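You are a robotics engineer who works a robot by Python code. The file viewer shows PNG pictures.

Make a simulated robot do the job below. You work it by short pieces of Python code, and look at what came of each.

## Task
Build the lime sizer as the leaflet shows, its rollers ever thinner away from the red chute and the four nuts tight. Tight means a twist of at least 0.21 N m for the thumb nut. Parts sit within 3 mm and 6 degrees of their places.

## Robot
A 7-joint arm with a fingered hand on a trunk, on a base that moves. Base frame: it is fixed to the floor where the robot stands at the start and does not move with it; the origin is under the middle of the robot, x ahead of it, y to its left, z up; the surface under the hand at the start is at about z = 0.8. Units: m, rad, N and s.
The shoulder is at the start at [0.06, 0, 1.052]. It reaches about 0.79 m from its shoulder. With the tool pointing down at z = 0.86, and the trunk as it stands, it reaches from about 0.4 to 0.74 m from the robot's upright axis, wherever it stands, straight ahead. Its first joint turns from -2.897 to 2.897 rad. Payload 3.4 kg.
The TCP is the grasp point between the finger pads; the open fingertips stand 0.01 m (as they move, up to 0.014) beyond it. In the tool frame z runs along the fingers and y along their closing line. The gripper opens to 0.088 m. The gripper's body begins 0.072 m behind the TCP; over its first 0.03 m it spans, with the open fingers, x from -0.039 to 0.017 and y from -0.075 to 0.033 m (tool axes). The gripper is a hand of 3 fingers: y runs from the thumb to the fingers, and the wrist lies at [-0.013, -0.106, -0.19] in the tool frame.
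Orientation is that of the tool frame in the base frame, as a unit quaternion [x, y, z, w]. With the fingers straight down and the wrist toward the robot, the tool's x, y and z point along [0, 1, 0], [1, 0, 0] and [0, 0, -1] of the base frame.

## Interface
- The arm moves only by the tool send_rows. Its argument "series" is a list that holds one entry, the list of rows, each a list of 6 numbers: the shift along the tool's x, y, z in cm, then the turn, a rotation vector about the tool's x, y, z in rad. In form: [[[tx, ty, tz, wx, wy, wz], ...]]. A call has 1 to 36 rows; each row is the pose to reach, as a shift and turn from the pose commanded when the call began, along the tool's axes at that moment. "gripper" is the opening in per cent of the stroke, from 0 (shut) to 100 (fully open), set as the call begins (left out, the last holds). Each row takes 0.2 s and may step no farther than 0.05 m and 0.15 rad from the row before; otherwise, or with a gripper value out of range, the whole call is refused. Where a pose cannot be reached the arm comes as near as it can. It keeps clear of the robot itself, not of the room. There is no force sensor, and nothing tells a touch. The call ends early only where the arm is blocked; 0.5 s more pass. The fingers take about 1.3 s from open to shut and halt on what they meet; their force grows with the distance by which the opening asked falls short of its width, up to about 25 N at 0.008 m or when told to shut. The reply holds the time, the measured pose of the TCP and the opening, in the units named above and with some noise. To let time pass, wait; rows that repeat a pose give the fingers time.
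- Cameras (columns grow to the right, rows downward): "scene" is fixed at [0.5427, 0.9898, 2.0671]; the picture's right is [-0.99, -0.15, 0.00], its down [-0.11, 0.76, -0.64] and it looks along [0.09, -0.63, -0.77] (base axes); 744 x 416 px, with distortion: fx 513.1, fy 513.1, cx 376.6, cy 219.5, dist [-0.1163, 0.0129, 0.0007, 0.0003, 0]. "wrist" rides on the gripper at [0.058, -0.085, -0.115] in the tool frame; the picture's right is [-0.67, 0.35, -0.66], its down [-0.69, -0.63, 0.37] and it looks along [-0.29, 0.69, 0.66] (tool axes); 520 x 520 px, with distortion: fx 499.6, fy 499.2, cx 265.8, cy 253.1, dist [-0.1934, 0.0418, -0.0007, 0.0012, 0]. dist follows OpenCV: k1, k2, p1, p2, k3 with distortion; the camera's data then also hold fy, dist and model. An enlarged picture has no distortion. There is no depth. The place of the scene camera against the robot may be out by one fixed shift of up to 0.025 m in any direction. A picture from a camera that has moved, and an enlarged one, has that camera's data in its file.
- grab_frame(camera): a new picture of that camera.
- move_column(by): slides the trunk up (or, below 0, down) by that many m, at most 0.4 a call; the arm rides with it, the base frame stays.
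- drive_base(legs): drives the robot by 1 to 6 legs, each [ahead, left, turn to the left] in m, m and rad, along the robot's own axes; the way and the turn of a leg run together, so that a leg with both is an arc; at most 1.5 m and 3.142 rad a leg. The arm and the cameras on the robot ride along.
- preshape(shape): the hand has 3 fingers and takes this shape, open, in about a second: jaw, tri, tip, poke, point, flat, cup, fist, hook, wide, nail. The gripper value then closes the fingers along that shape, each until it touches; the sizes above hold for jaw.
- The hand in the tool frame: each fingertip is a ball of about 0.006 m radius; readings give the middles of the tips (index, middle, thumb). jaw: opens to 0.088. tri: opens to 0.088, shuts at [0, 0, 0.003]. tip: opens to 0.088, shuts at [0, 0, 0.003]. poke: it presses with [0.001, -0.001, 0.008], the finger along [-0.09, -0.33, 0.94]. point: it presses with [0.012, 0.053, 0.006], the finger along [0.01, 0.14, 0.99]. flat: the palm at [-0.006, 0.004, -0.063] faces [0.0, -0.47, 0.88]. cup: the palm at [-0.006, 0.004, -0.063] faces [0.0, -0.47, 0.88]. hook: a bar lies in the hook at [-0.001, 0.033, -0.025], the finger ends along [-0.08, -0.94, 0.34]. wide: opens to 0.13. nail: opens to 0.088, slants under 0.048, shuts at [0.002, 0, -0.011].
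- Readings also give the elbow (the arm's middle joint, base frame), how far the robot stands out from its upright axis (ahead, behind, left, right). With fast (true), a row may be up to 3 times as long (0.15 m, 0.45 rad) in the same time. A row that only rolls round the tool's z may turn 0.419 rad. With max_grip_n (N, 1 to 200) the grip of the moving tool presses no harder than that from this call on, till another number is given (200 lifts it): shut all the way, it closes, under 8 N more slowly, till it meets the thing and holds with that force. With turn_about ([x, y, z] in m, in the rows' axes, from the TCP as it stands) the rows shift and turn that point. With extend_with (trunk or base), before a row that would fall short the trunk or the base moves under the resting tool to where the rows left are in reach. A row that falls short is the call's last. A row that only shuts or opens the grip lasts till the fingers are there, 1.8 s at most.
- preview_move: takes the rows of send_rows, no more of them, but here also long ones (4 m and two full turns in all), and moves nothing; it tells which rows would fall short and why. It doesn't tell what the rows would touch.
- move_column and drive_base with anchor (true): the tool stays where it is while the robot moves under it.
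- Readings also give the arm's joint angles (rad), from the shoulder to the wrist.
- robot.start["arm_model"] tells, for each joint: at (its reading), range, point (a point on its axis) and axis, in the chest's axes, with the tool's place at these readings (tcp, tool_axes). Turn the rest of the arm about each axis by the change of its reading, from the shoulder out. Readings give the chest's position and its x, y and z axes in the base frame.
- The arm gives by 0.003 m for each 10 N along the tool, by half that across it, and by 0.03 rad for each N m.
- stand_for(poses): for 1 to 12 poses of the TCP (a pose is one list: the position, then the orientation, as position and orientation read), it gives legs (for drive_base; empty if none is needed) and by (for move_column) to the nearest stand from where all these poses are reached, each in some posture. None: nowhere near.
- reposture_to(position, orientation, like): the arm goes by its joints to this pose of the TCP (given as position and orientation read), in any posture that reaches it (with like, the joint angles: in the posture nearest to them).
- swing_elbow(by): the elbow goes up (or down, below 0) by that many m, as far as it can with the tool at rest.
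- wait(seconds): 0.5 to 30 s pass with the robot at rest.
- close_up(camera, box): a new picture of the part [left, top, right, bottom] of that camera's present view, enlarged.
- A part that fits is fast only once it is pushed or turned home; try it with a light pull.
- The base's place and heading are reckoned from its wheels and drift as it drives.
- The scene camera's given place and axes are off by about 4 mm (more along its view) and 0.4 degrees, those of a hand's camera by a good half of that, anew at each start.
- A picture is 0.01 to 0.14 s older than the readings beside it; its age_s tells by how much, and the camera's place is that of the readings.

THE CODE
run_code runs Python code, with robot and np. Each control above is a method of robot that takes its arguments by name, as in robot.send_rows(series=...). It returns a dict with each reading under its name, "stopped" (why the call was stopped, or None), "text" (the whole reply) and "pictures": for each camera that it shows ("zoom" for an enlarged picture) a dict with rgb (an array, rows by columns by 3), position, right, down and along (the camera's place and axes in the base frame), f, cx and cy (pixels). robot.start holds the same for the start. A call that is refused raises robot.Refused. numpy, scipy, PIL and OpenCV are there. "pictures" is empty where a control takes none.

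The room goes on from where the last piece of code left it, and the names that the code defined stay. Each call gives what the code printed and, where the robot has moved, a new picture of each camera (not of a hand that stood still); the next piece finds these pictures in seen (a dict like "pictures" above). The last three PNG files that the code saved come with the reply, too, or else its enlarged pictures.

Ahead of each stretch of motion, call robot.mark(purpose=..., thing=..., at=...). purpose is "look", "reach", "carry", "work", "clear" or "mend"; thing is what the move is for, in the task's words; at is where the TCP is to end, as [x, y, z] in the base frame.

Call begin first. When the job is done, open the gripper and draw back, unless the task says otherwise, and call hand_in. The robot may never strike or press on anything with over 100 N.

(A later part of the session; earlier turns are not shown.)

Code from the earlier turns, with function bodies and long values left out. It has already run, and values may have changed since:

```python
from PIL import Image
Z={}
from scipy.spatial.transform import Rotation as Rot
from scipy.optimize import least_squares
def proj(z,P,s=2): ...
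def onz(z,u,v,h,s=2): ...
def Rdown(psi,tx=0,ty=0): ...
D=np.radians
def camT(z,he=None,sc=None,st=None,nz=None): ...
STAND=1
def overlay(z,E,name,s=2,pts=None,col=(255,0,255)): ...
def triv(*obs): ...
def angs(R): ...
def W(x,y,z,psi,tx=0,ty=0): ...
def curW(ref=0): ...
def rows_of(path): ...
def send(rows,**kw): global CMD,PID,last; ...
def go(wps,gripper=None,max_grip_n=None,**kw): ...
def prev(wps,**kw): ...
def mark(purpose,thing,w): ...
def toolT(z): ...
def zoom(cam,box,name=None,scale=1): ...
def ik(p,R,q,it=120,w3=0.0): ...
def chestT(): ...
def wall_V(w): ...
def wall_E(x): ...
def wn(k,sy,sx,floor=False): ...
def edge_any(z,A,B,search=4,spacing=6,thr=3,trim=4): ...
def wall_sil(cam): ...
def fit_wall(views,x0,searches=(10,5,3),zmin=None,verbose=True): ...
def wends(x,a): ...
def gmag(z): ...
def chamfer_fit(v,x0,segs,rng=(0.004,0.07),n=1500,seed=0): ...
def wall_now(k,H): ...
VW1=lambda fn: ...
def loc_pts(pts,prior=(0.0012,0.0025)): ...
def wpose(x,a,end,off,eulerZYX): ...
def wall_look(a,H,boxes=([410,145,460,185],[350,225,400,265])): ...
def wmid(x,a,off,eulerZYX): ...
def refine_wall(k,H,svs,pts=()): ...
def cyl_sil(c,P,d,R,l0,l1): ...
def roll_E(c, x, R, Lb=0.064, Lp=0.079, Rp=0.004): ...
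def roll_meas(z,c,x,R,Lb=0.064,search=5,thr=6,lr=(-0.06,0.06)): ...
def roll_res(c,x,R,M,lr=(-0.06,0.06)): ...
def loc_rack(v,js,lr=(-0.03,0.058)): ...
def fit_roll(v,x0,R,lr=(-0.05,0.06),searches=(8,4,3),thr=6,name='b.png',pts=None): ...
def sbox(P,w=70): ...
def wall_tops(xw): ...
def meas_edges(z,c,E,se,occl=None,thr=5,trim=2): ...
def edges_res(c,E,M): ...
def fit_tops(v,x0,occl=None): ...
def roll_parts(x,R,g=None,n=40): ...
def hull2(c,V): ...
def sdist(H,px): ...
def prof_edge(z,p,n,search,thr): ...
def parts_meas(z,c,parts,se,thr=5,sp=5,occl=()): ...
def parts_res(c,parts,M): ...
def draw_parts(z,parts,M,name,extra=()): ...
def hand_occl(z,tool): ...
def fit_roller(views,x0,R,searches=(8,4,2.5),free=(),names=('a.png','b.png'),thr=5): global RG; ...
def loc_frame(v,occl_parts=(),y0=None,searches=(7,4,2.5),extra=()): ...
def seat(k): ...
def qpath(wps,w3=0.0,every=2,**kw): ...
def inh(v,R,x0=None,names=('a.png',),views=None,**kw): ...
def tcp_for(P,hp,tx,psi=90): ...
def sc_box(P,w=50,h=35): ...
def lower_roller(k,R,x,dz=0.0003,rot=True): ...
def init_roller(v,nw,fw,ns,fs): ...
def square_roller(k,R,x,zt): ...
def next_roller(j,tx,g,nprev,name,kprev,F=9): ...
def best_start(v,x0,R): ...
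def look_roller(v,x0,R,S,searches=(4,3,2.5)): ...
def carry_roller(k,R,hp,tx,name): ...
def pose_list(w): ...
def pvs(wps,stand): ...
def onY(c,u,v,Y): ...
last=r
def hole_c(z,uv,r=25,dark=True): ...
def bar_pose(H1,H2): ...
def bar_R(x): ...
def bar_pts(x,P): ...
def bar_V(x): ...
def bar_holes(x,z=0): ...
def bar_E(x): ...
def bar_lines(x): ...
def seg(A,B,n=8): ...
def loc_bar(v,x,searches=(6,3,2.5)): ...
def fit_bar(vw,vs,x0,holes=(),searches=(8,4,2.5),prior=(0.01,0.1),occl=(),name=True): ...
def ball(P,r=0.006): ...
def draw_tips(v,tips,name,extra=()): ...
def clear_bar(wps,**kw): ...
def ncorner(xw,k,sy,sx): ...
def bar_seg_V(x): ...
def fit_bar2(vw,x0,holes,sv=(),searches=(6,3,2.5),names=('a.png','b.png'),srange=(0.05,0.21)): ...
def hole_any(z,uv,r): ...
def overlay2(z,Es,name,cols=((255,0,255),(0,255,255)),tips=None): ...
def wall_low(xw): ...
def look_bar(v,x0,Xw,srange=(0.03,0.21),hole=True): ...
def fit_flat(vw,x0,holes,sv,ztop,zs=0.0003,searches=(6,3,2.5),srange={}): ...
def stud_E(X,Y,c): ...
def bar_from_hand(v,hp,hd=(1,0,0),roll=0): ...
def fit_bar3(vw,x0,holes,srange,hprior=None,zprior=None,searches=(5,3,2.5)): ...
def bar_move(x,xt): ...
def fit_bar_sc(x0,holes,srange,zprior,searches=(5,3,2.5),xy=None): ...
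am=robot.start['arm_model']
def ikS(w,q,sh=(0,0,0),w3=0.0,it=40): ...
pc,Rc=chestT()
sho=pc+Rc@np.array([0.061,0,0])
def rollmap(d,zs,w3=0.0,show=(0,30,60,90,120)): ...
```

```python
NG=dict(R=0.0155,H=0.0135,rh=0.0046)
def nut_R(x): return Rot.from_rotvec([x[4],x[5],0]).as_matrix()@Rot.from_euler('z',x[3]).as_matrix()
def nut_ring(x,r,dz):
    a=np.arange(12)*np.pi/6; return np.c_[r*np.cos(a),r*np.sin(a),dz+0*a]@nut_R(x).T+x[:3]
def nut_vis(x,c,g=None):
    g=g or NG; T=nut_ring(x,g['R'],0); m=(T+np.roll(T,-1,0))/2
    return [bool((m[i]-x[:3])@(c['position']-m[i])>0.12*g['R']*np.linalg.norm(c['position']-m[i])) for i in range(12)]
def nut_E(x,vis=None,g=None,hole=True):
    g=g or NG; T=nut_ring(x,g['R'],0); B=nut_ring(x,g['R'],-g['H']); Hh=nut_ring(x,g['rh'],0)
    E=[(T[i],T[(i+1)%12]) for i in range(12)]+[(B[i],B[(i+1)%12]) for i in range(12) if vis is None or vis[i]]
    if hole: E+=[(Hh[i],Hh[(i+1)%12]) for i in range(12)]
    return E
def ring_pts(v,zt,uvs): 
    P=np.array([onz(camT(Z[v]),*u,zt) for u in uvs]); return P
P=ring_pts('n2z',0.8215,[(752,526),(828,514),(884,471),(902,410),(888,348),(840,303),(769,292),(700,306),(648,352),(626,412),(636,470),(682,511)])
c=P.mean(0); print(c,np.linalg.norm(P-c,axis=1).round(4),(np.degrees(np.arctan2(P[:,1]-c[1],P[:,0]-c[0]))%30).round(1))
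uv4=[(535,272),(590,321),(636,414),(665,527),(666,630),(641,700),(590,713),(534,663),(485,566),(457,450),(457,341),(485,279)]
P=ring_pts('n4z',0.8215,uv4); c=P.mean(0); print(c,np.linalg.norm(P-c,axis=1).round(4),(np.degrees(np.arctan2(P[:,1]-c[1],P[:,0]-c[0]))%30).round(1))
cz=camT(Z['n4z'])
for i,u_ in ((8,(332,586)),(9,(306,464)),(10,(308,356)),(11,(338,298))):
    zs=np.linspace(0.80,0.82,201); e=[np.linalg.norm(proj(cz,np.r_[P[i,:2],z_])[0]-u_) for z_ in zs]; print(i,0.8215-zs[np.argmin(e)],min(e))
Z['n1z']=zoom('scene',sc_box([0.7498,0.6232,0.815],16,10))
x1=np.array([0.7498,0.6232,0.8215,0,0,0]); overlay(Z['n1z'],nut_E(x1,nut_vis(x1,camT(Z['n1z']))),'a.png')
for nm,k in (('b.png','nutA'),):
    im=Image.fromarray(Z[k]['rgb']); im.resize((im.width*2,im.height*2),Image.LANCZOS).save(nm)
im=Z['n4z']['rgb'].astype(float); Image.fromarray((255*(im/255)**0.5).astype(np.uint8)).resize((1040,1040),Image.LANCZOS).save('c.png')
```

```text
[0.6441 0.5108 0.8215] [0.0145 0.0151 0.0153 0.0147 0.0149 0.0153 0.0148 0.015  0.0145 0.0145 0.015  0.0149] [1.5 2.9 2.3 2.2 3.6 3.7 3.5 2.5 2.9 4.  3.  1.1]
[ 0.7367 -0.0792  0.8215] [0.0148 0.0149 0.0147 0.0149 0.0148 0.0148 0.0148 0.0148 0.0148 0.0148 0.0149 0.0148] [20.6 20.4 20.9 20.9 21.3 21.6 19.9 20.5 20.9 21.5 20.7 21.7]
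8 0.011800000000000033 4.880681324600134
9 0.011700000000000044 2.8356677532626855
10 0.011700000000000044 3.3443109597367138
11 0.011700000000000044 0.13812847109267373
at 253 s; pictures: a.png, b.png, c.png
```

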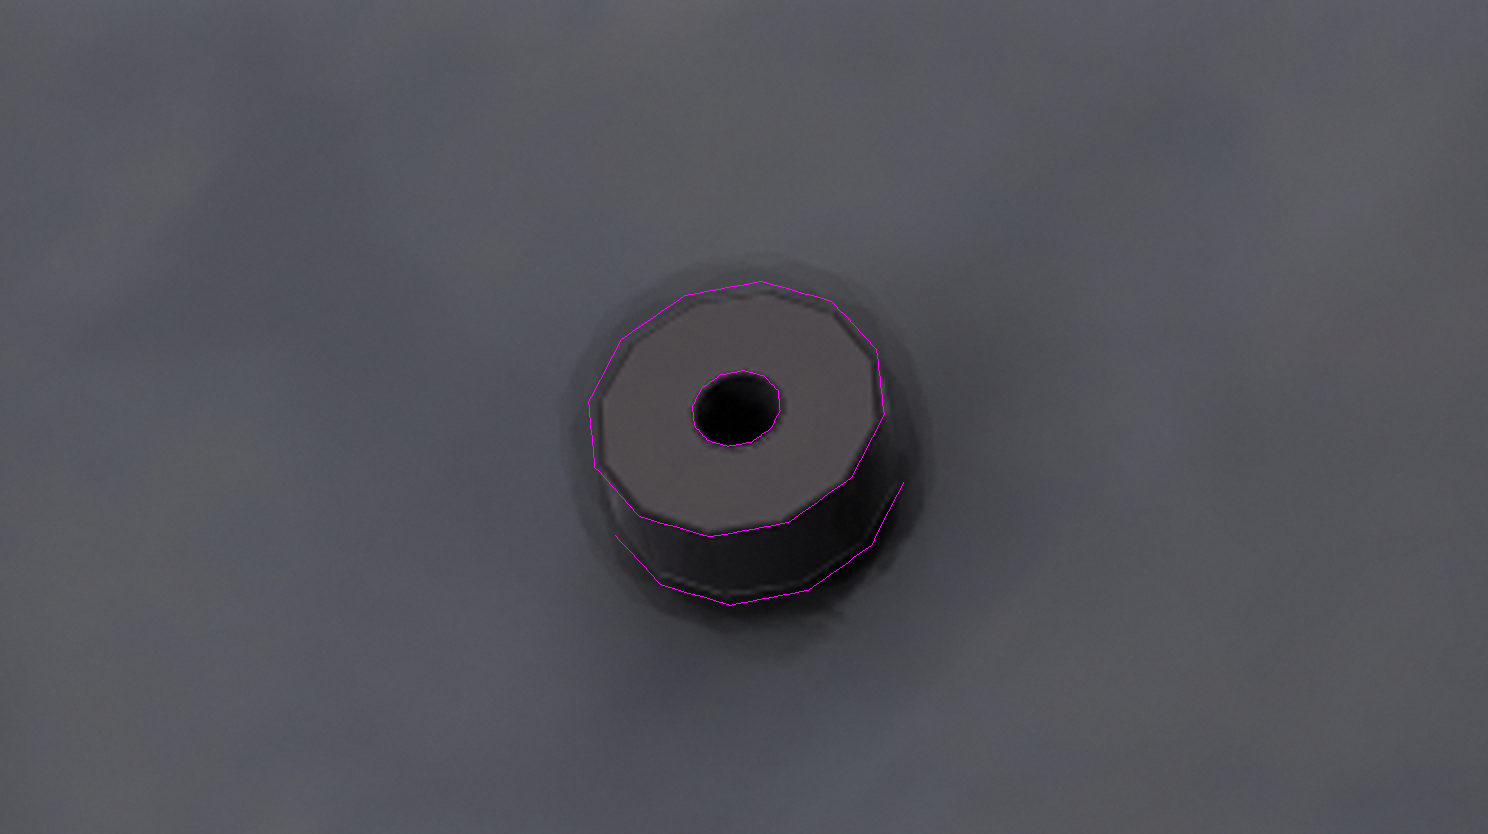

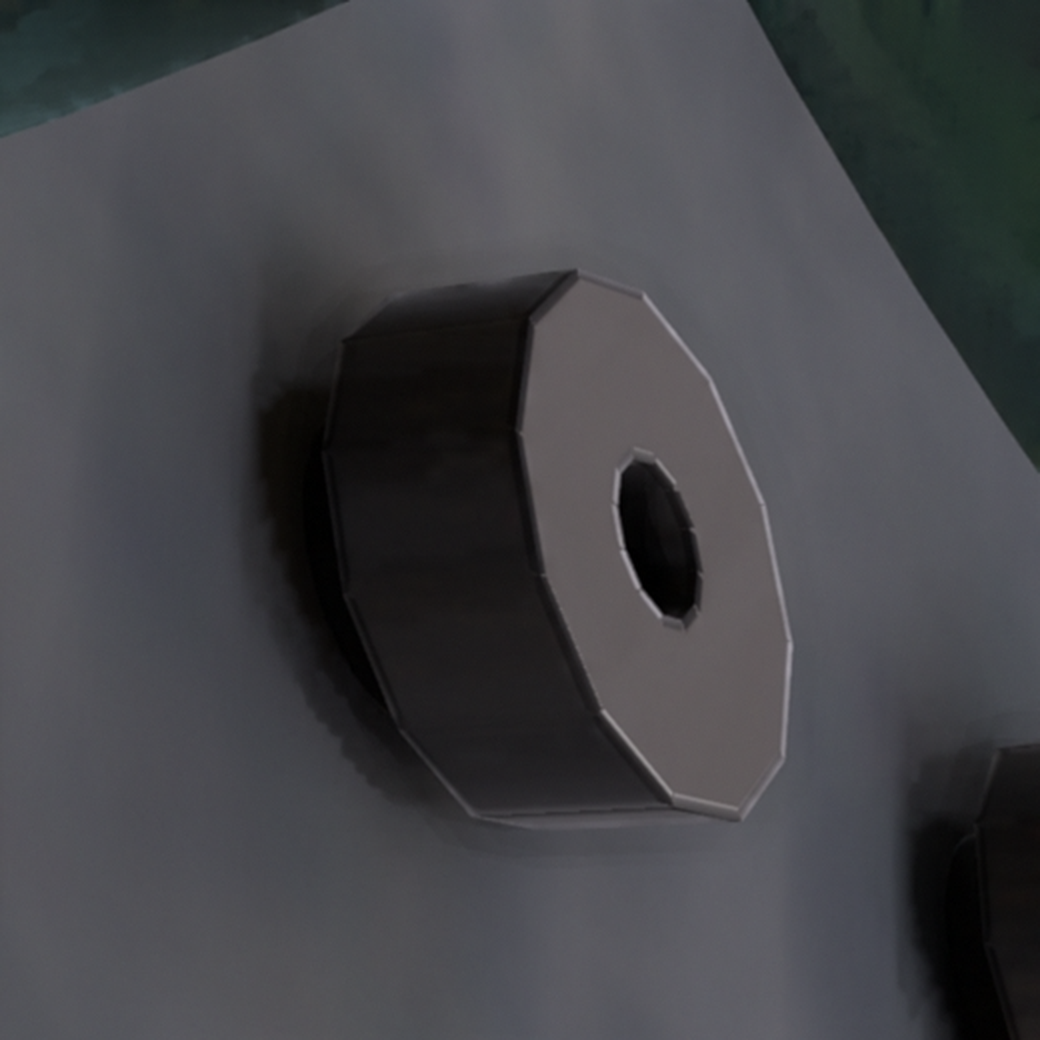

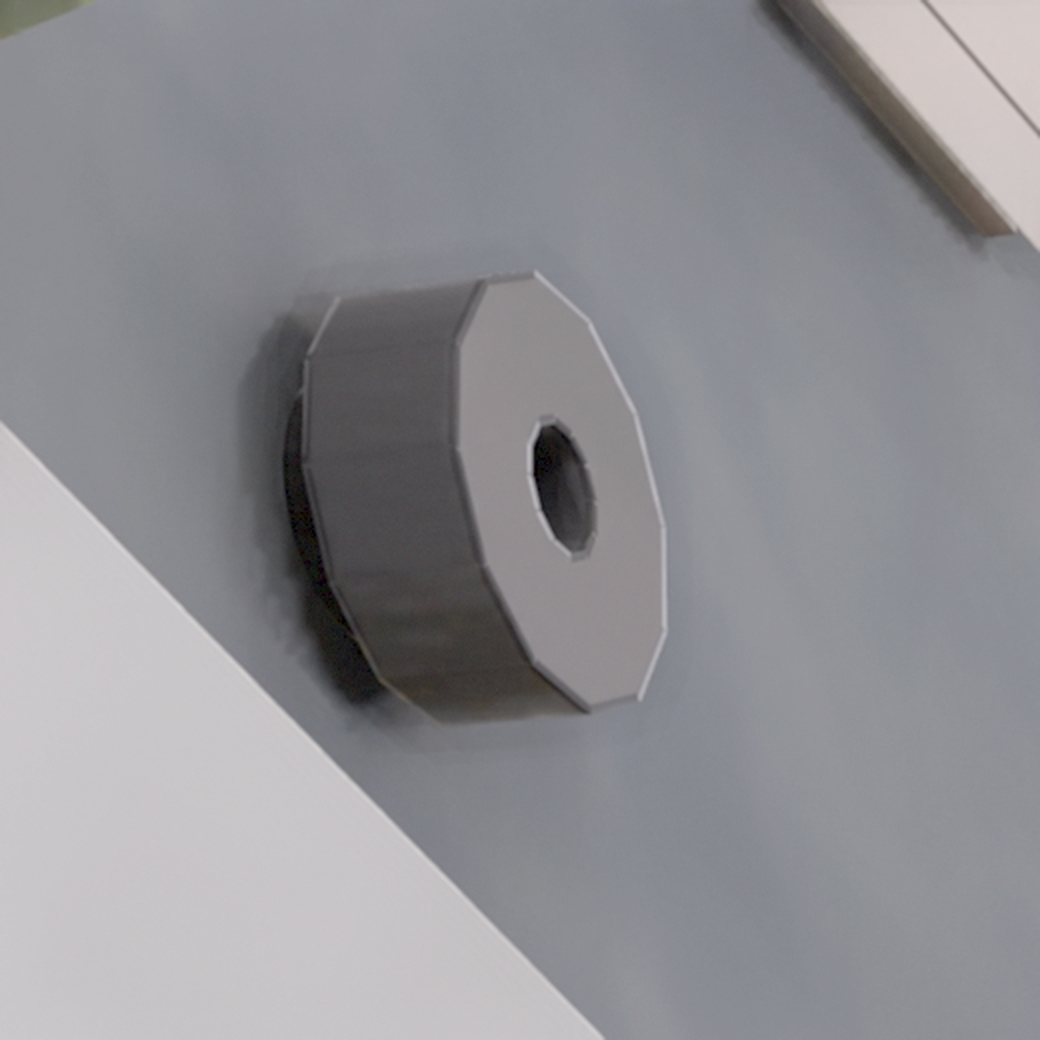

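```python
NG=dict(R=0.015,H=0.012,rh=0.0046)
def fit_nut(views,x0,free=(0,1,3),searches=(6,4,3),occl=None,prior=None,hole=True,draw=('a.png','b.png','c.png'),thr=3):
    x=np.array(x0,float); x0=x.copy(); free=list(free); sg=np.array([0.004,0.004,0.004,0.3,0.06,0.06]) if prior is None else np.array(prior)
    for se in searches:
        VS={v:nut_vis(x,camT(Z[v])) for v in views}
        def sc(v): c=camT(Z[v]); return c['f']/np.linalg.norm(x[:3]-c['position'])/1000
        M={v:meas_edges(Z[v],camT(Z[v]),nut_E(x,VS[v],hole=hole),max(2.5,se*sc(v)/5),occl=(occl or {}).get(v),thr=thr,trim=1) for v in views}
        def f(y):
            xx=x.copy(); xx[free]=y
            return np.concatenate([edges_res(camT(Z[v]),nut_E(xx,VS[v],hole=hole),M[v])/max(0.7,0.15*sc(v))*0.5 for v in views]+[((xx-x0)/sg)[free]])
        s=least_squares(f,x[free],x_scale=1e-3,loss='soft_l1'); x[free]=s.x
    print('nut',x[:3],np.degrees(x[3:]).round(1),'rms',np.sqrt(np.mean(s.fun**2)).round(2),len(s.fun))
    for v,nm in zip(views,draw): overlay(Z[v],nut_E(x,VS[v],hole=hole),nm,pts=[(q+0.5)*2-0.5 for i,px in M[v] for q in px])
    return x
N1=fit_nut(['n1z'],[0.7498,0.6232,0.821,0,0,0])
N2=fit_nut(['n2z'],[0.6443,0.5106,0.821,D(2.7),0,0],draw=('b.png',))
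OFF=np.array([0.0005,0.001,0]); INH=np.array([-0.002,-0.001,0])
def tcp_for(P,z,psi,inh=None,off=None):
    inh=INH if inh is None else inh; off=OFF if off is None else off
    p=np.r_[P[:2],z]-Rdown(D(psi))@np.r_[inh[:2],0]-off; return np.r_[p,D(psi),0,0]
g=tcp_for(N1,0.816,45); c=curW(0)
wps=[c+W(0,0,0.05,0),W(0.66,0.40,1.01,20),g+W(-0.004,-0.008,0.09,0),g]
print(g); prev(wps,blend=[0.02,0.1,0.045],end=0.006); qpath(wps,w3=-0.4,blend=[0.02,0.1,0.045],end=0.006)
```

```text
nut [0.7497 0.623  0.821 ] [-0.6  0.   0. ] rms 1.58 109
nut [0.6444 0.5103 0.821 ] [1.7 0.  0. ] rms 1.47 114
[0.7485 0.6241 0.816  0.7854 0.     0.    ]
17 rows: every row is in reach
fingertips at the last pose, as now bent (base frame): [[0.949, 0.251, 0.812], [0.955, 0.239, 0.813], [0.923, 0.237, 0.813]]
[0.578 0.229 0.957] [-1. -3. -3.] [ 0.63  0.31 -0.4   2.04  1.2   0.7  -1.9 ] 
[0.599 0.273 0.994] [ 4. -2. -3.] [ 0.51  0.19 -0.4   2.05  1.01  0.72 -1.7 ] 
[0.636 0.35  1.001] [14. -1. -1.] [ 0.3   0.15 -0.4   2.06  0.93  0.72 -1.58] 
[0.67  0.427 0.991] [23. -0. -0.] [ 0.09  0.19 -0.4   2.05  0.95  0.69 -1.55] 
[0.699 0.501 0.961] [32.  0.  0.] [-0.1   0.31 -0.4   2.    1.08  0.65 -1.63] 
[0.728 0.574 0.927] [40.  0.  0.] [-0.25  0.49 -0.4   1.89  1.22  0.65 -1.71] 
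[0.746 0.619 0.868] [45.  0.  0.] [-0.34  0.71 -0.4   1.77  1.42  0.65 -1.86] 
[0.748 0.623 0.831] [45.  0.  0.] [-0.35  0.83 -0.4   1.74  1.56  0.65 -1.98] 
[0.748 0.624 0.816] [45.  0.  0.] [-0.35  0.87 -0.4   1.72  1.61  0.65 -2.02]
at 253 s; pictures: scene, wrist, a.png, b.png
```

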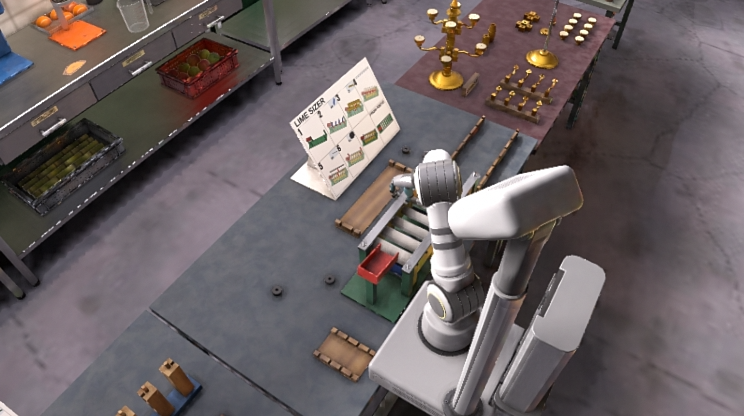

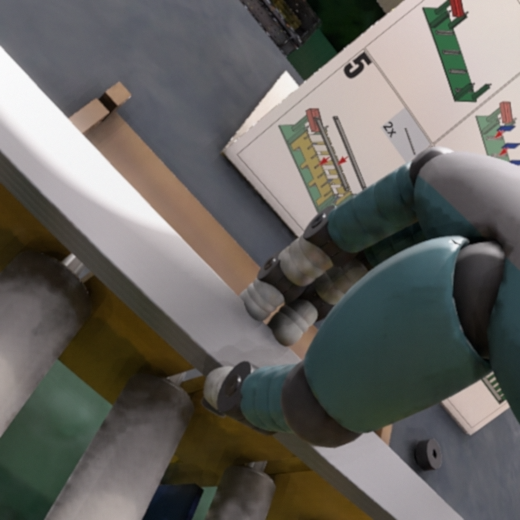

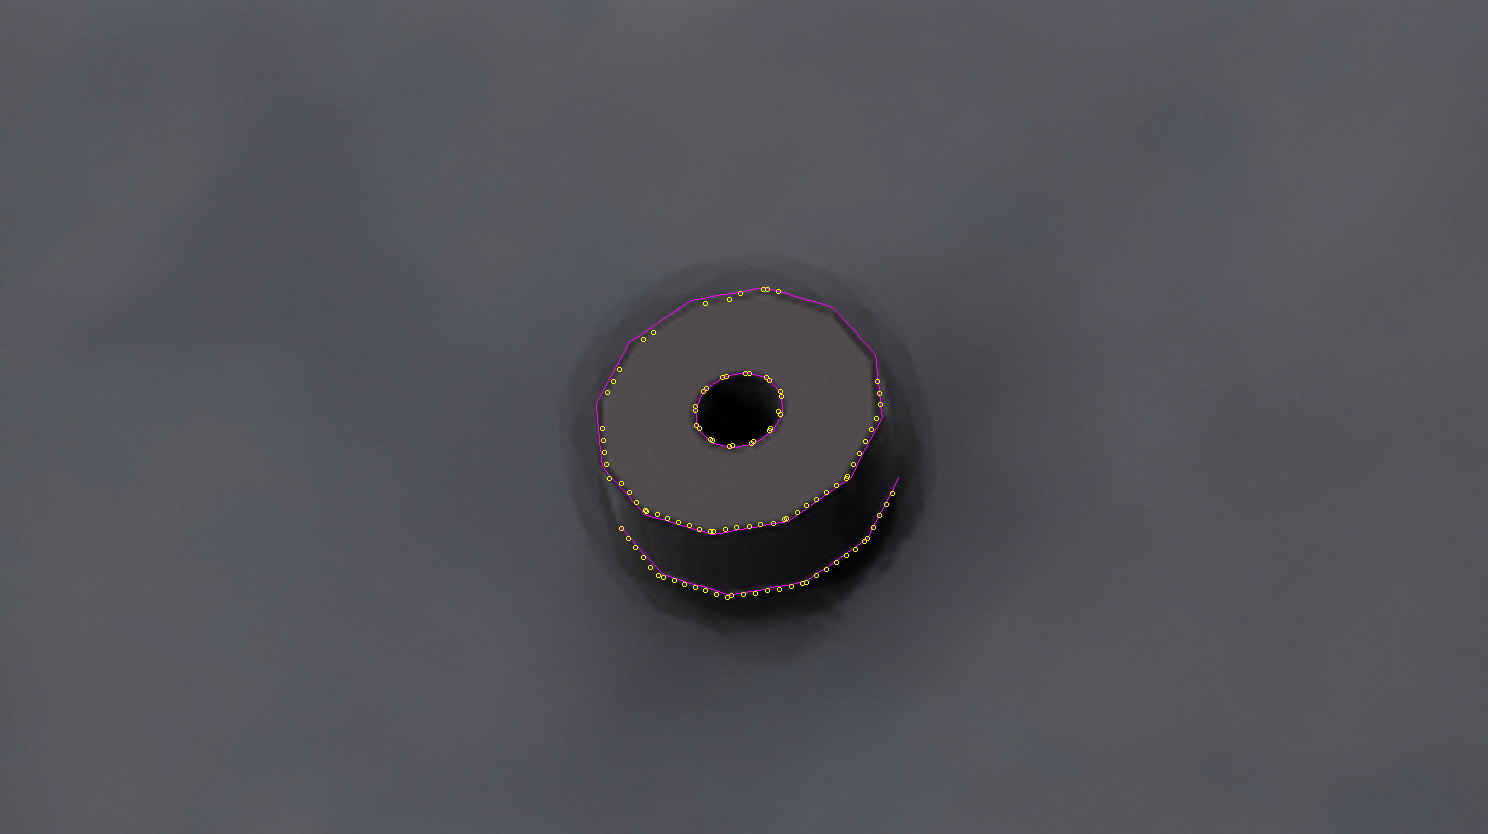

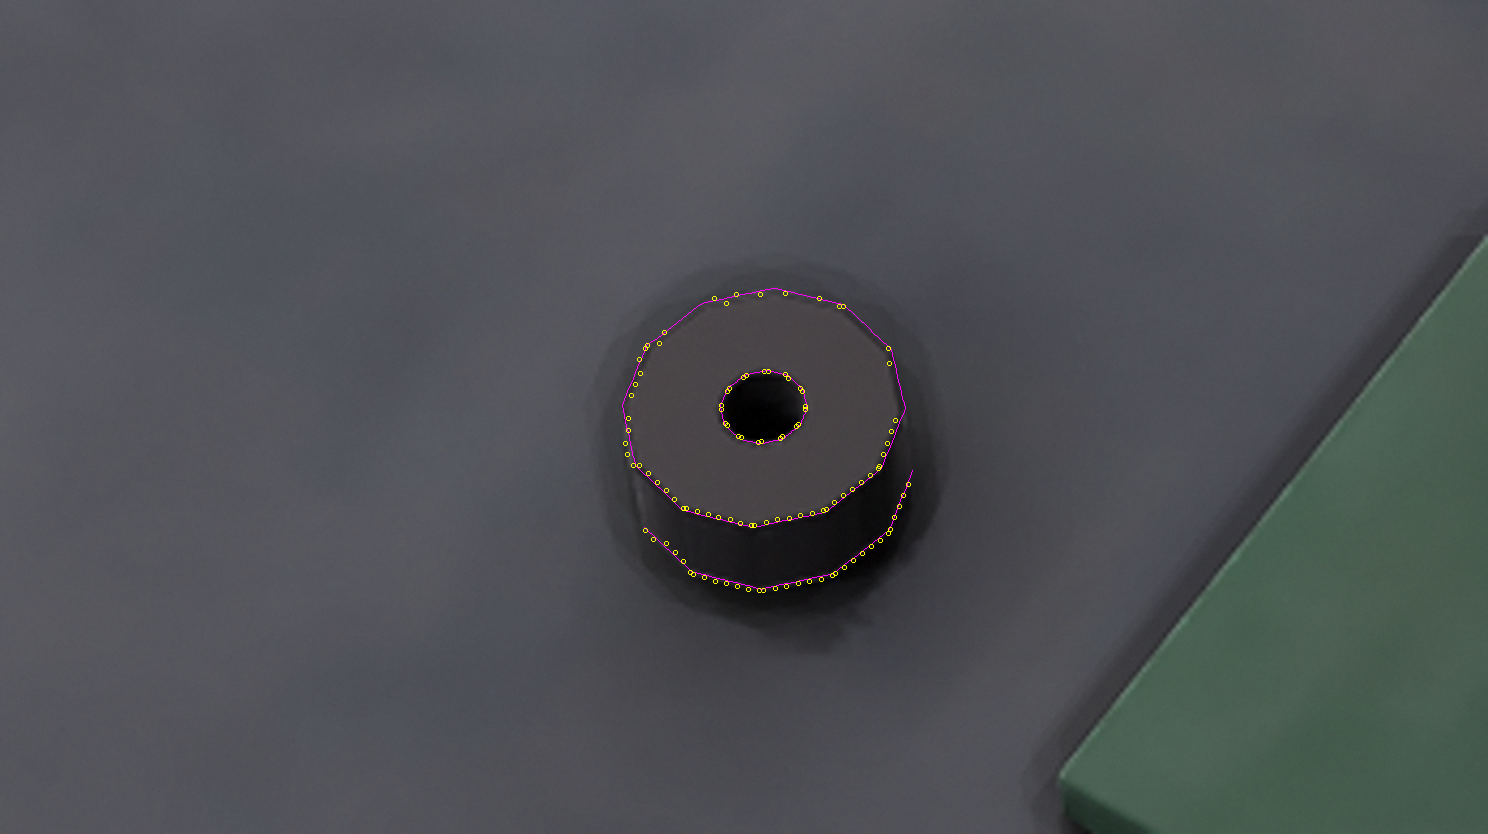

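```python
c=curW(0)
mark('clear','second grey bar',c+W(0,0,0.002,0))
r=send(rows_of([c+W(0,0,0.001,0),c+W(0,0,0.002,0)]),gripper=46)
mark('reach','first thumb nut',g)
r=go(wps,blend=[0.02,0.1,0.045],end=0.006)
def wbox(P,w=70):
    c=dict(last['pictures']['wrist']); c.update(cam='wrist',stand=STAND,pid=-1); u,v=proj(camT(c),P,1)[0]
    u=min(max(u,w),520-w); v=min(max(v,w),520-w); return [int(u-w),int(v-w),int(u+w),int(v+w)]
Z['gN1']=zoom('wrist',[0,0,520,520]); Z['gN1z']=zoom('wrist',wbox(N1[:3]-[0,0,0.005],110)); Z['gN1s']=zoom('scene',sc_box(N1[:3],22,14))
Z['barB']=zoom('scene',sc_box([0.52,0.03,0.95],40,28))
overlay(Z['gN1z'],nut_E(N1,nut_vis(N1,camT(Z['gN1z']))),'a.png'); overlay(Z['gN1s'],nut_E(N1,nut_vis(N1,camT(Z['gN1s']))),'b.png')
overlay(Z['barB'],bar_E(np.array([0.576,0.2264,0.942,D(90),0,0]))+bar_E(np.array([0.436,0.2264,0.942,D(90),0,0])),'c.png')
print(last['fingertips'])
```

```text
t 254.1 stopped None meas [0.5778 0.2303 0.941 ] [-0.91 -2.93 -3.31] cmd [0.5783 0.2295 0.9405] [-0.83 -3.18 -3.44] gap 0.025 q [0.456, 0.396, -0.595, 2.046, 1.337, 0.754, -2.002] trunk 0.025
17 rows
t 258.0 stopped None meas [0.7473 0.6235 0.8163] [45.13  0.25 -0.04] cmd [0.7485 0.6241 0.816 ] [45.  0. -0.] gap 0.0397 q [-0.047, 0.826, -0.028, 1.719, 1.374, 0.445, -1.984] trunk 0.025
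cam in tool [ 0.0598 -0.0851 -0.1142] [-0.0018  0.0001 -0.0036]
Traceback (most recent call last):
  File "code171", line 9, in <module>
    Z['gN1']=zoom('wrist',[0,0,520,520]); Z['gN1z']=zoom('wrist',wbox(N1[:3]-[0,0,0.005],110)); Z['gN1s']=zoom('scene',sc_box(N1[:3],22,14))
                                                                 ~~~~^^^^^^^^^^^^^^^^^^^^^^^^
  File "code171", line 7, in wbox
    c=dict(last['pictures']['wrist']); c.update(cam='wrist',stand=STAND,pid=-1); u,v=proj(camT(c),P,1)[0]
           ~~~~~~~~~~~~~~~~^^^^^^^^^
KeyError: 'wrist'
at 258 s; pictures: scene, wrist, 470_zoom.png
```

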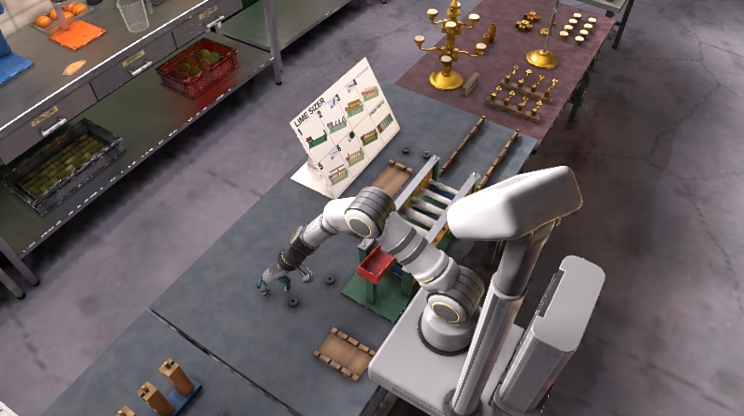

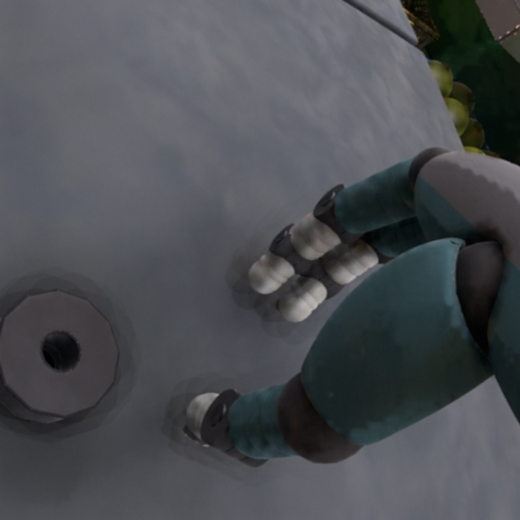

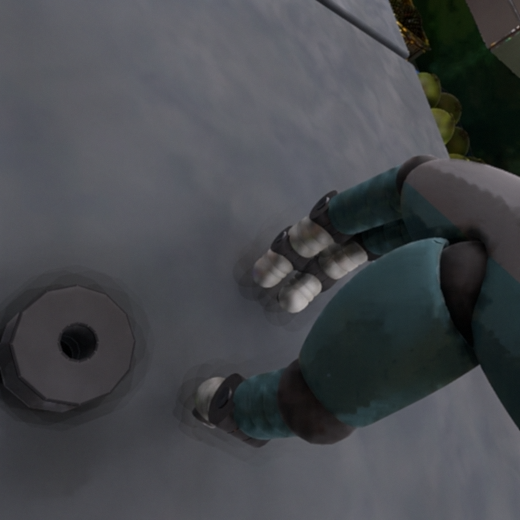

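```python
Z['gN1s']=zoom('scene',sc_box(N1[:3]+[-0.02,0.01,0],34,22))
Z['barB']=zoom('scene',sc_box([0.52,0.03,0.95],40,28))
p,R=toolT(Z['gN1']); print(p,np.degrees(angs(R)))
tips=[p+R@np.array(t) for t in last['fingertips']]
overlay2(Z['gN1s'],[nut_E(N1,nut_vis(N1,camT(Z['gN1s']))),[]],'b.png',tips=tips)
overlay2(Z['gN1'],[nut_E(N1,nut_vis(N1,camT(Z['gN1']))),[]],'a.png',tips=tips)
overlay(Z['barB'],bar_E(np.array([0.576,0.2264,0.942,D(90),0,0]))+bar_E(np.array([0.436,0.2264,0.942,D(90),0,0])),'c.png')
print(last['text'])
```

```text
[0.7473 0.6249 0.8155] [45.1979  0.3779 -0.221 ]
time_s: 258.0
position: [0.9375, 0.2425, 0.8163]
orientation: [0.574, 0.819, -0.002, -0.001]
finger_gap: 0.0397
shape: jaw
fingertips: [[0.0046, 0.0263, 0.0029], [-0.0101, 0.0261, 0.0033], [-0.0004, -0.0268, 0.0037]]
joint angles: [-0.047, 0.826, -0.028, 1.719, 1.374, 0.445, -1.984]
elbow: [0.6575, 0.2771, 1.2433]
joints allow a turn about the tool's z of: [2.967, -1.571]
trunk travel left (down, up): [-0.565, 0.025]
robot x, y, heading: [0.4026, 0.3841, -0.432]
stands out: [0.595, 0.268, 0.279, 0.276]
chest position: [0.4054, 0.386, 1.0918]
chest axes: [[0.9084, -0.4182, 0.0], [0.4182, 0.9084, -0.0006], [0.0003, 0.0005, 1.0]]
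at 258 s; pictures: b.png, a.png, c.png
```

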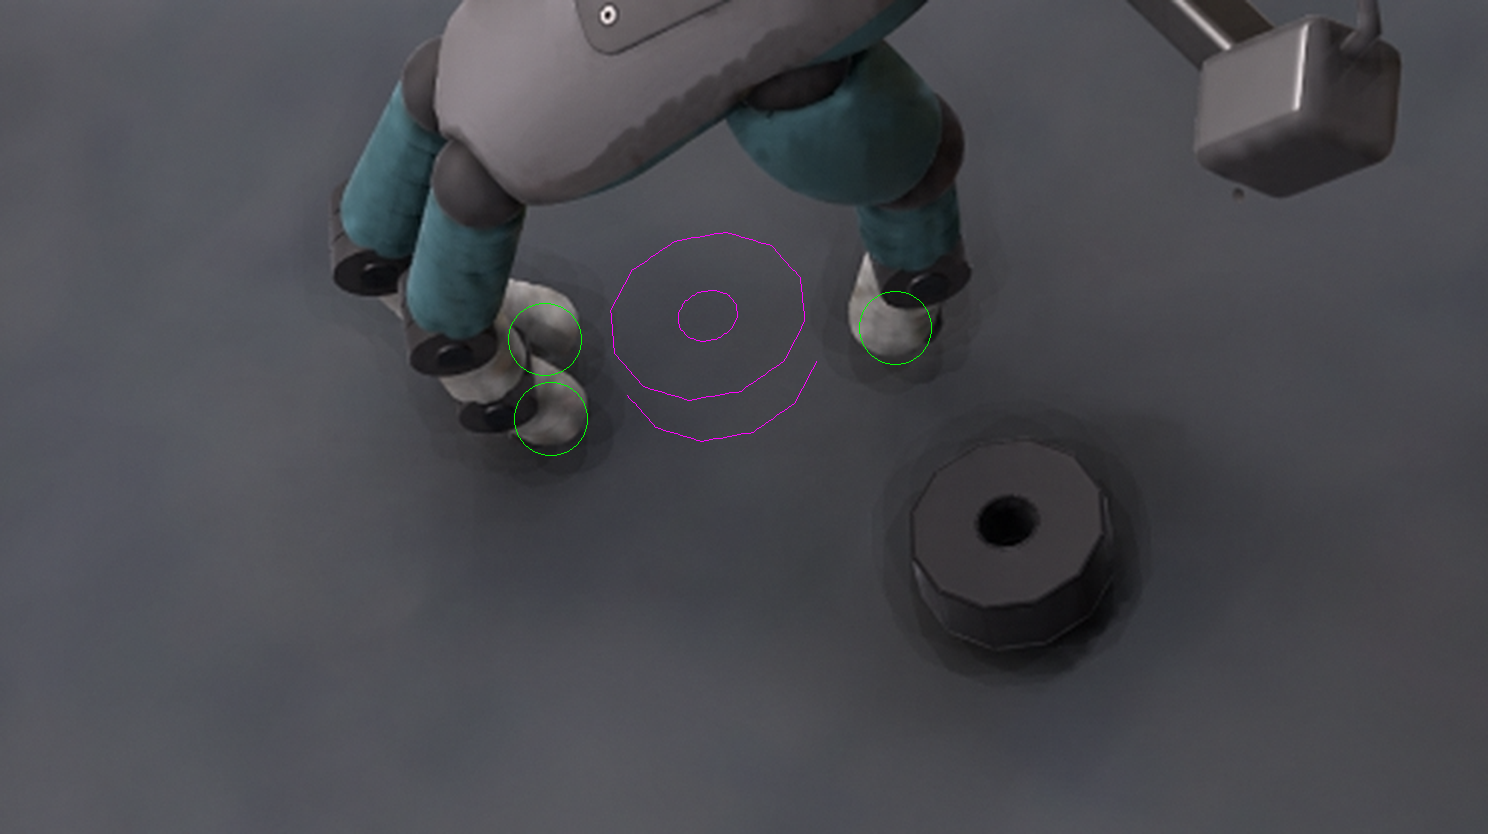

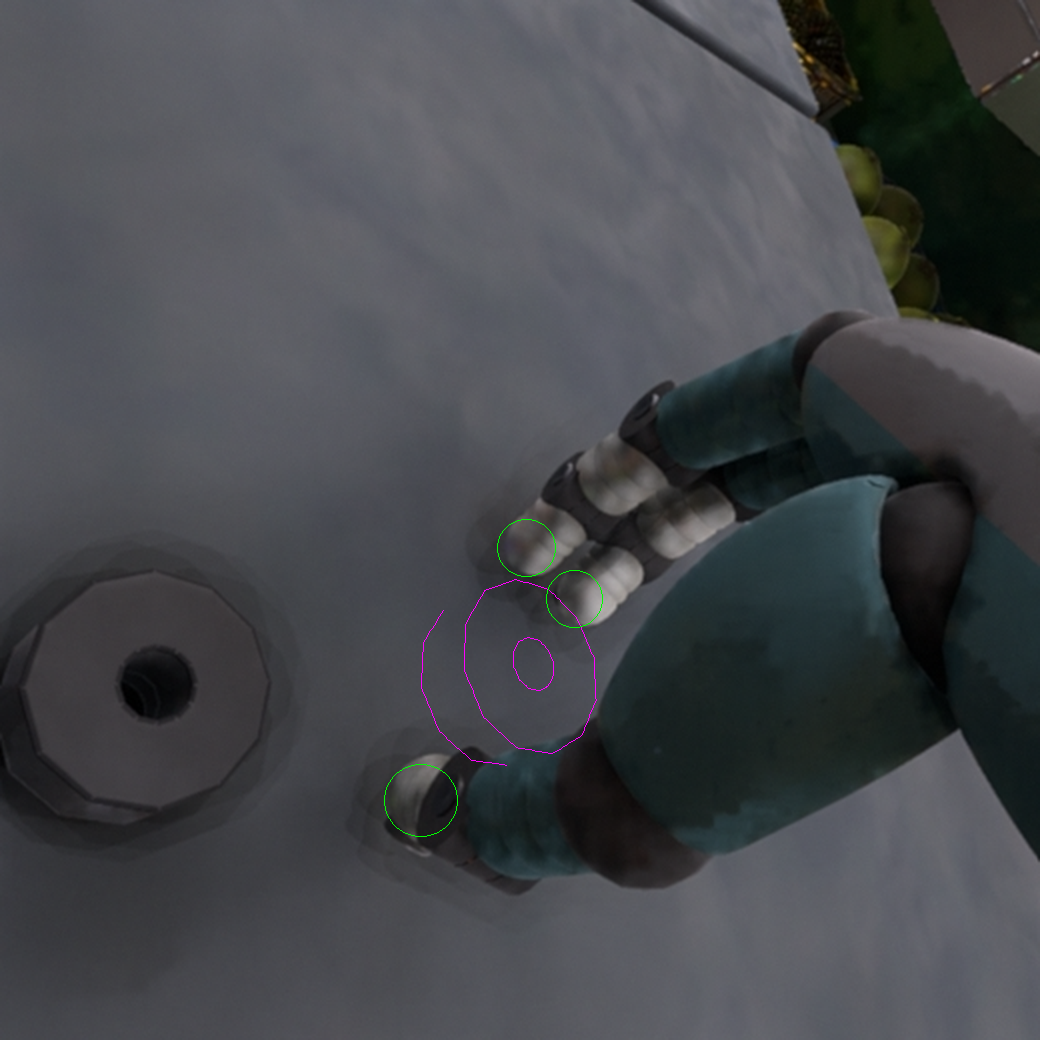

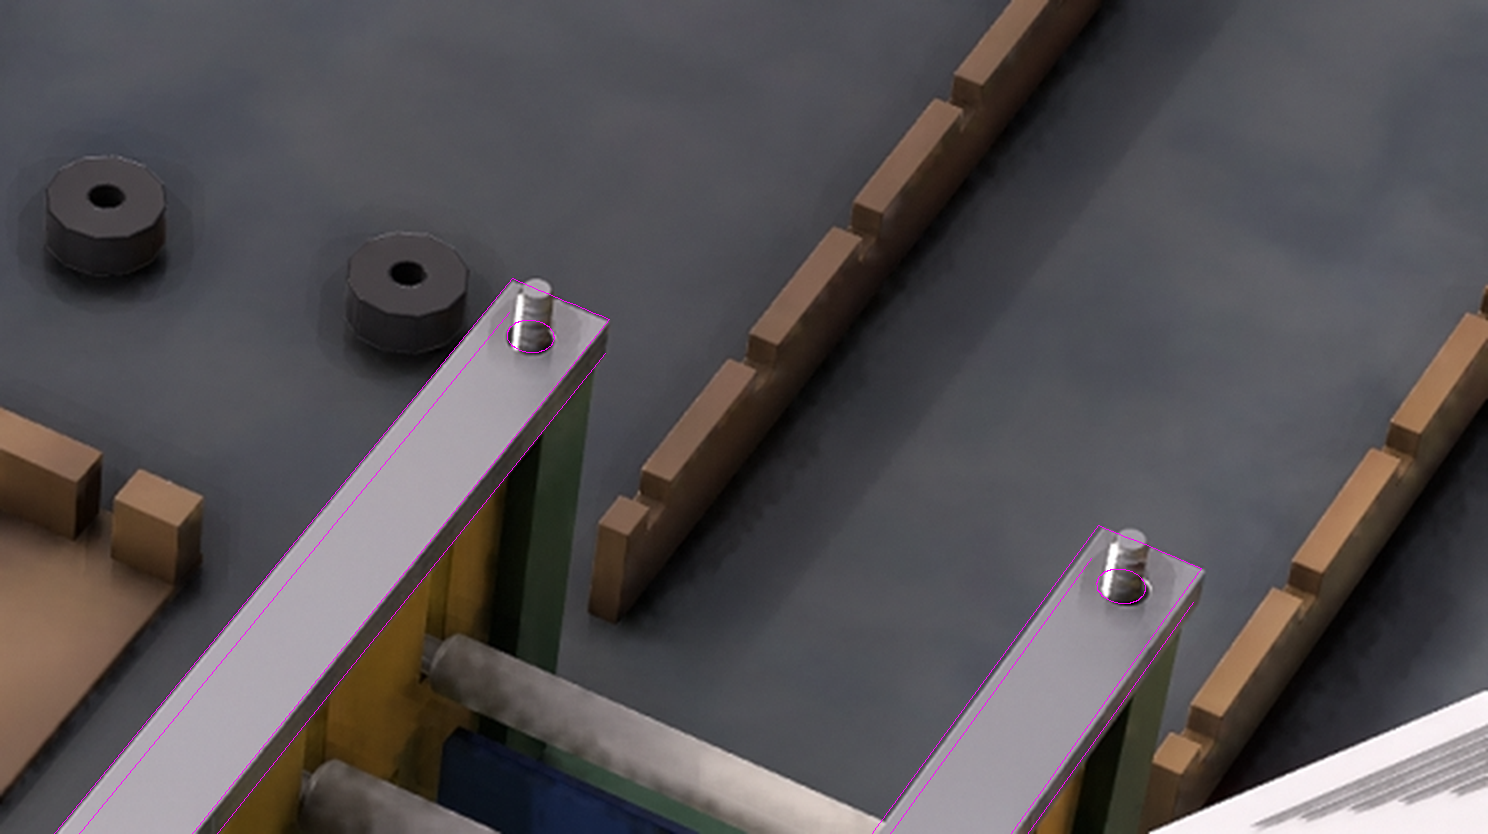

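```python
ua=hole_any(Z['gN1'],(157,684),(38,38)); ub=hole_any(Z['gN1s'],(1008,521),(31,26))
print(triv(('gN1',ua),('gN1s',ub)),onz(camT(Z['gN1s']),*ub,0.821),onz(camT(Z['gN1']),*ua,0.821))
P=ring_pts('gN1',0.821,[(155,571),(213,583),(256,625),(271,684),(257,744),(212,792),(155,810),(94,802),(48,757),(22,686),(41,626),(93,586)]); c_=P.mean(0)
ph=np.degrees(np.angle(np.exp(12j*np.arctan2(P[:,1]-c_[1],P[:,0]-c_[0])).mean()))/12; print(c_,ph)
N1=fit_nut(['gN1s'],np.r_[onz(camT(Z['gN1s']),*ub,0.821),D(ph),0,0],draw=('b.png',))
N1w=fit_nut(['gN1'],np.r_[onz(camT(Z['gN1']),*ua,0.821),D(ph),0,0],free=(0,1,2,3),draw=('a.png',))
```

```text
(array([0.6882, 0.6262, 0.8202]), [np.float64(0.0004800011777929523), np.float64(0.00048000117779316027)]) [0.6884 0.6265 0.821 ] [0.6874 0.626  0.821 ]
[0.6874 0.6257 0.821 ] -4.625965197339803
nut [0.6884 0.6268 0.821 ] [-2.7  0.   0. ] rms 1.49 93
nut [0.6892 0.6268 0.816 ] [-4.7  0.   0. ] rms 0.79 102
at 258 s; pictures: b.png, a.png
```

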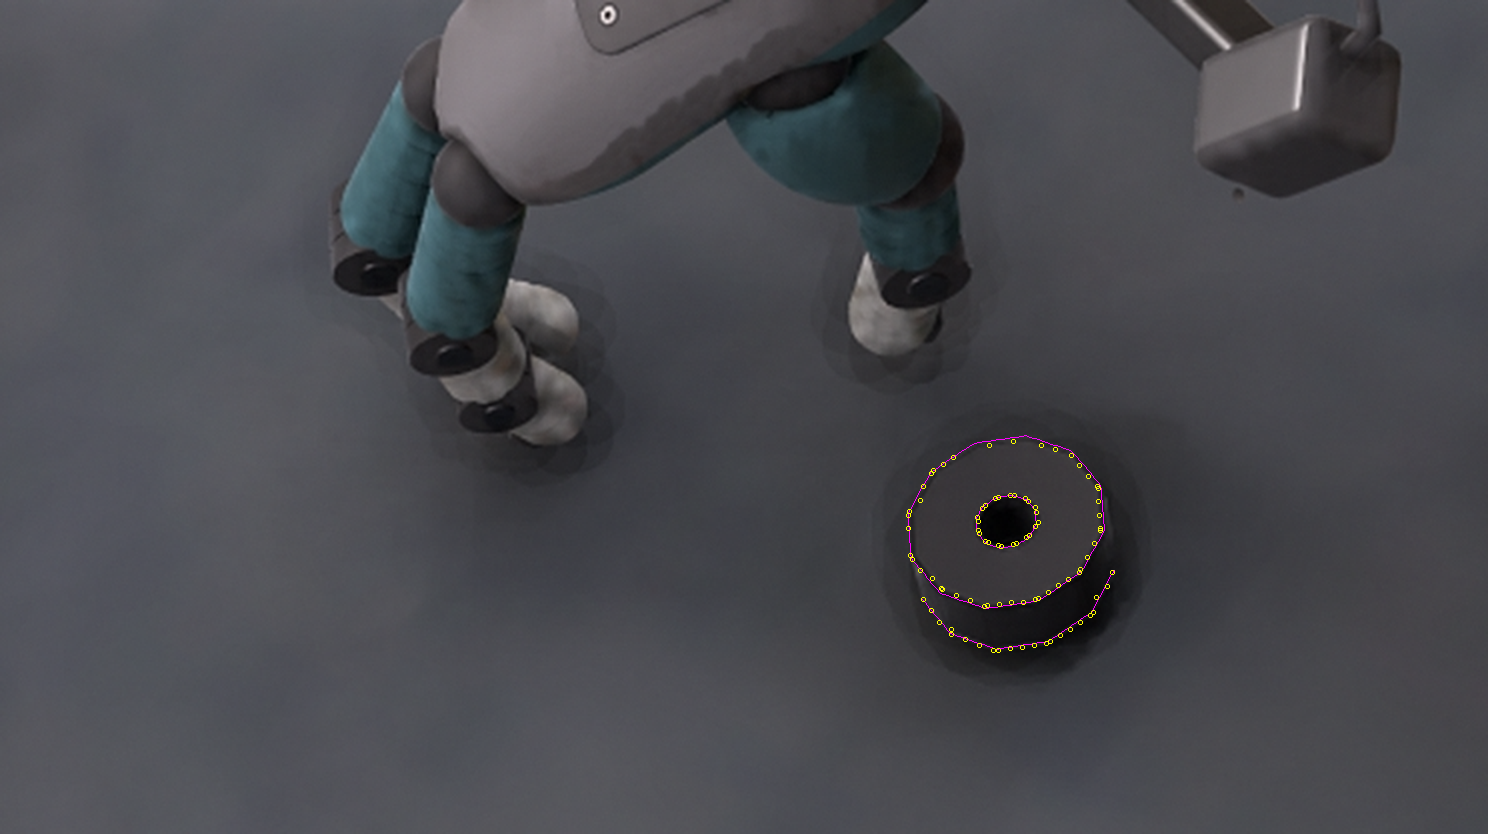

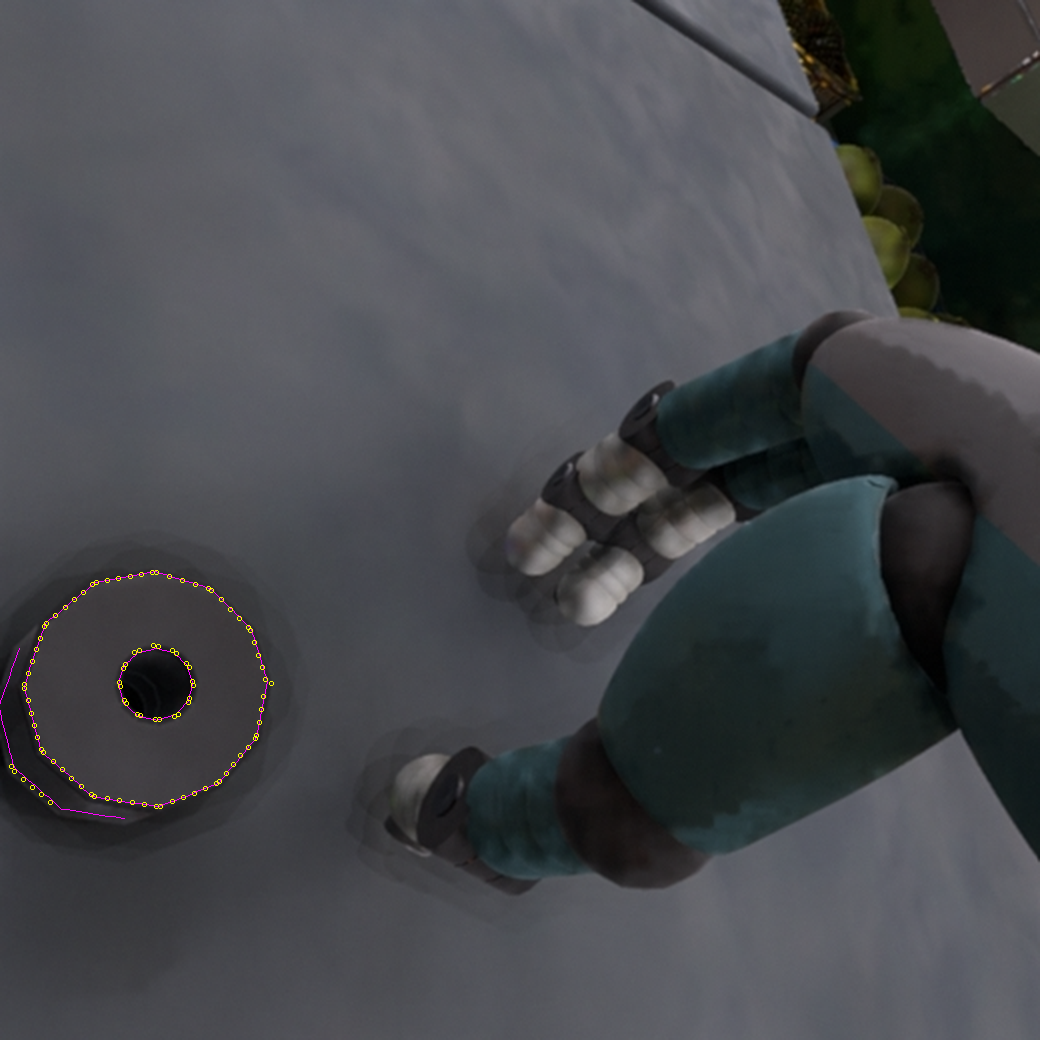

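```python
def nut_E(x,vis=None,g=None,hole=True):
    g=g or NG; T=nut_ring(x,g['R']-0.0003,0); B=nut_ring(x,g['R'],-g['H']); Hh=nut_ring(x,g['rh'],0)
    E=[(T[i],T[(i+1)%12]) for i in range(12)]+[(B[i],B[(i+1)%12]) for i in range(12) if vis is None or vis[i]]
    if hole: E+=[(Hh[i],Hh[(i+1)%12]) for i in range(12)]
    return E
N1[3]=D(-4.2)
g=tcp_for(N1,0.816,41,off=np.array([-0.0003,0.0008,0])); c=curW(0)
mid=(c+g)/2
path=[c+W(0,0,0.010,0),c+(g-c)*0.08+W(0,0,0.024,0),c+(g-c)*0.4+W(0,0,0.033,0),c+(g-c)*0.78+W(0,0,0.035,0),g+W(0,0,0.031,0),g+W(0,0,0.022,0),g+W(0,0,0.013,0),g+W(0,0,0.005,0),g]
mark('mend','first thumb nut',g)
r=send(rows_of(path),gripper=58)
def wbox(v,P,w=70):
    c=camT(Z[v]); q=np.array(P)-c['position']; x,y=q@c['right']/(q@c['along']),q@c['down']/(q@c['along']); k=1-0.1934*(x*x+y*y)+0.0418*(x*x+y*y)**2
    u,v=265.8+499.6*x*k,253.1+499.2*y*k; u=min(max(u,w),520-w); v=min(max(v,w),520-w); return [int(u-w),int(v-w),int(u+w),int(v+w)]
def look_nut(v,x,w=100,sw=(22,14),extra=()):
    Z[v]=zoom('wrist',[0,0,520,520]); Z[v+'z']=zoom('wrist',wbox(v,x[:3]-[0,0,0.008],w)); Z[v+'s']=zoom('scene',sc_box(x[:3],*sw))
    for k,nm in ((v+'z','a.png'),(v+'s','b.png')): overlay(Z[k],nut_E(x,nut_vis(x,camT(Z[k])))+list(extra),nm)
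look_nut('gN1b',N1)
```

```text
t 260.5 stopped None meas [0.6888 0.6295 0.8145] [41.19  0.09 -0.07] cmd [0.6882 0.6282 0.816 ] [41.  0.  0.] gap 0.051 q [-0.04, 0.682, 0.014, 2.025, 1.824, 0.384, -2.402] trunk 0.025
cam in tool [ 0.058  -0.0867 -0.1154] [ 0.0044  0.0012 -0.0001]
at 260 s; pictures: scene, wrist, a.png, b.png
```

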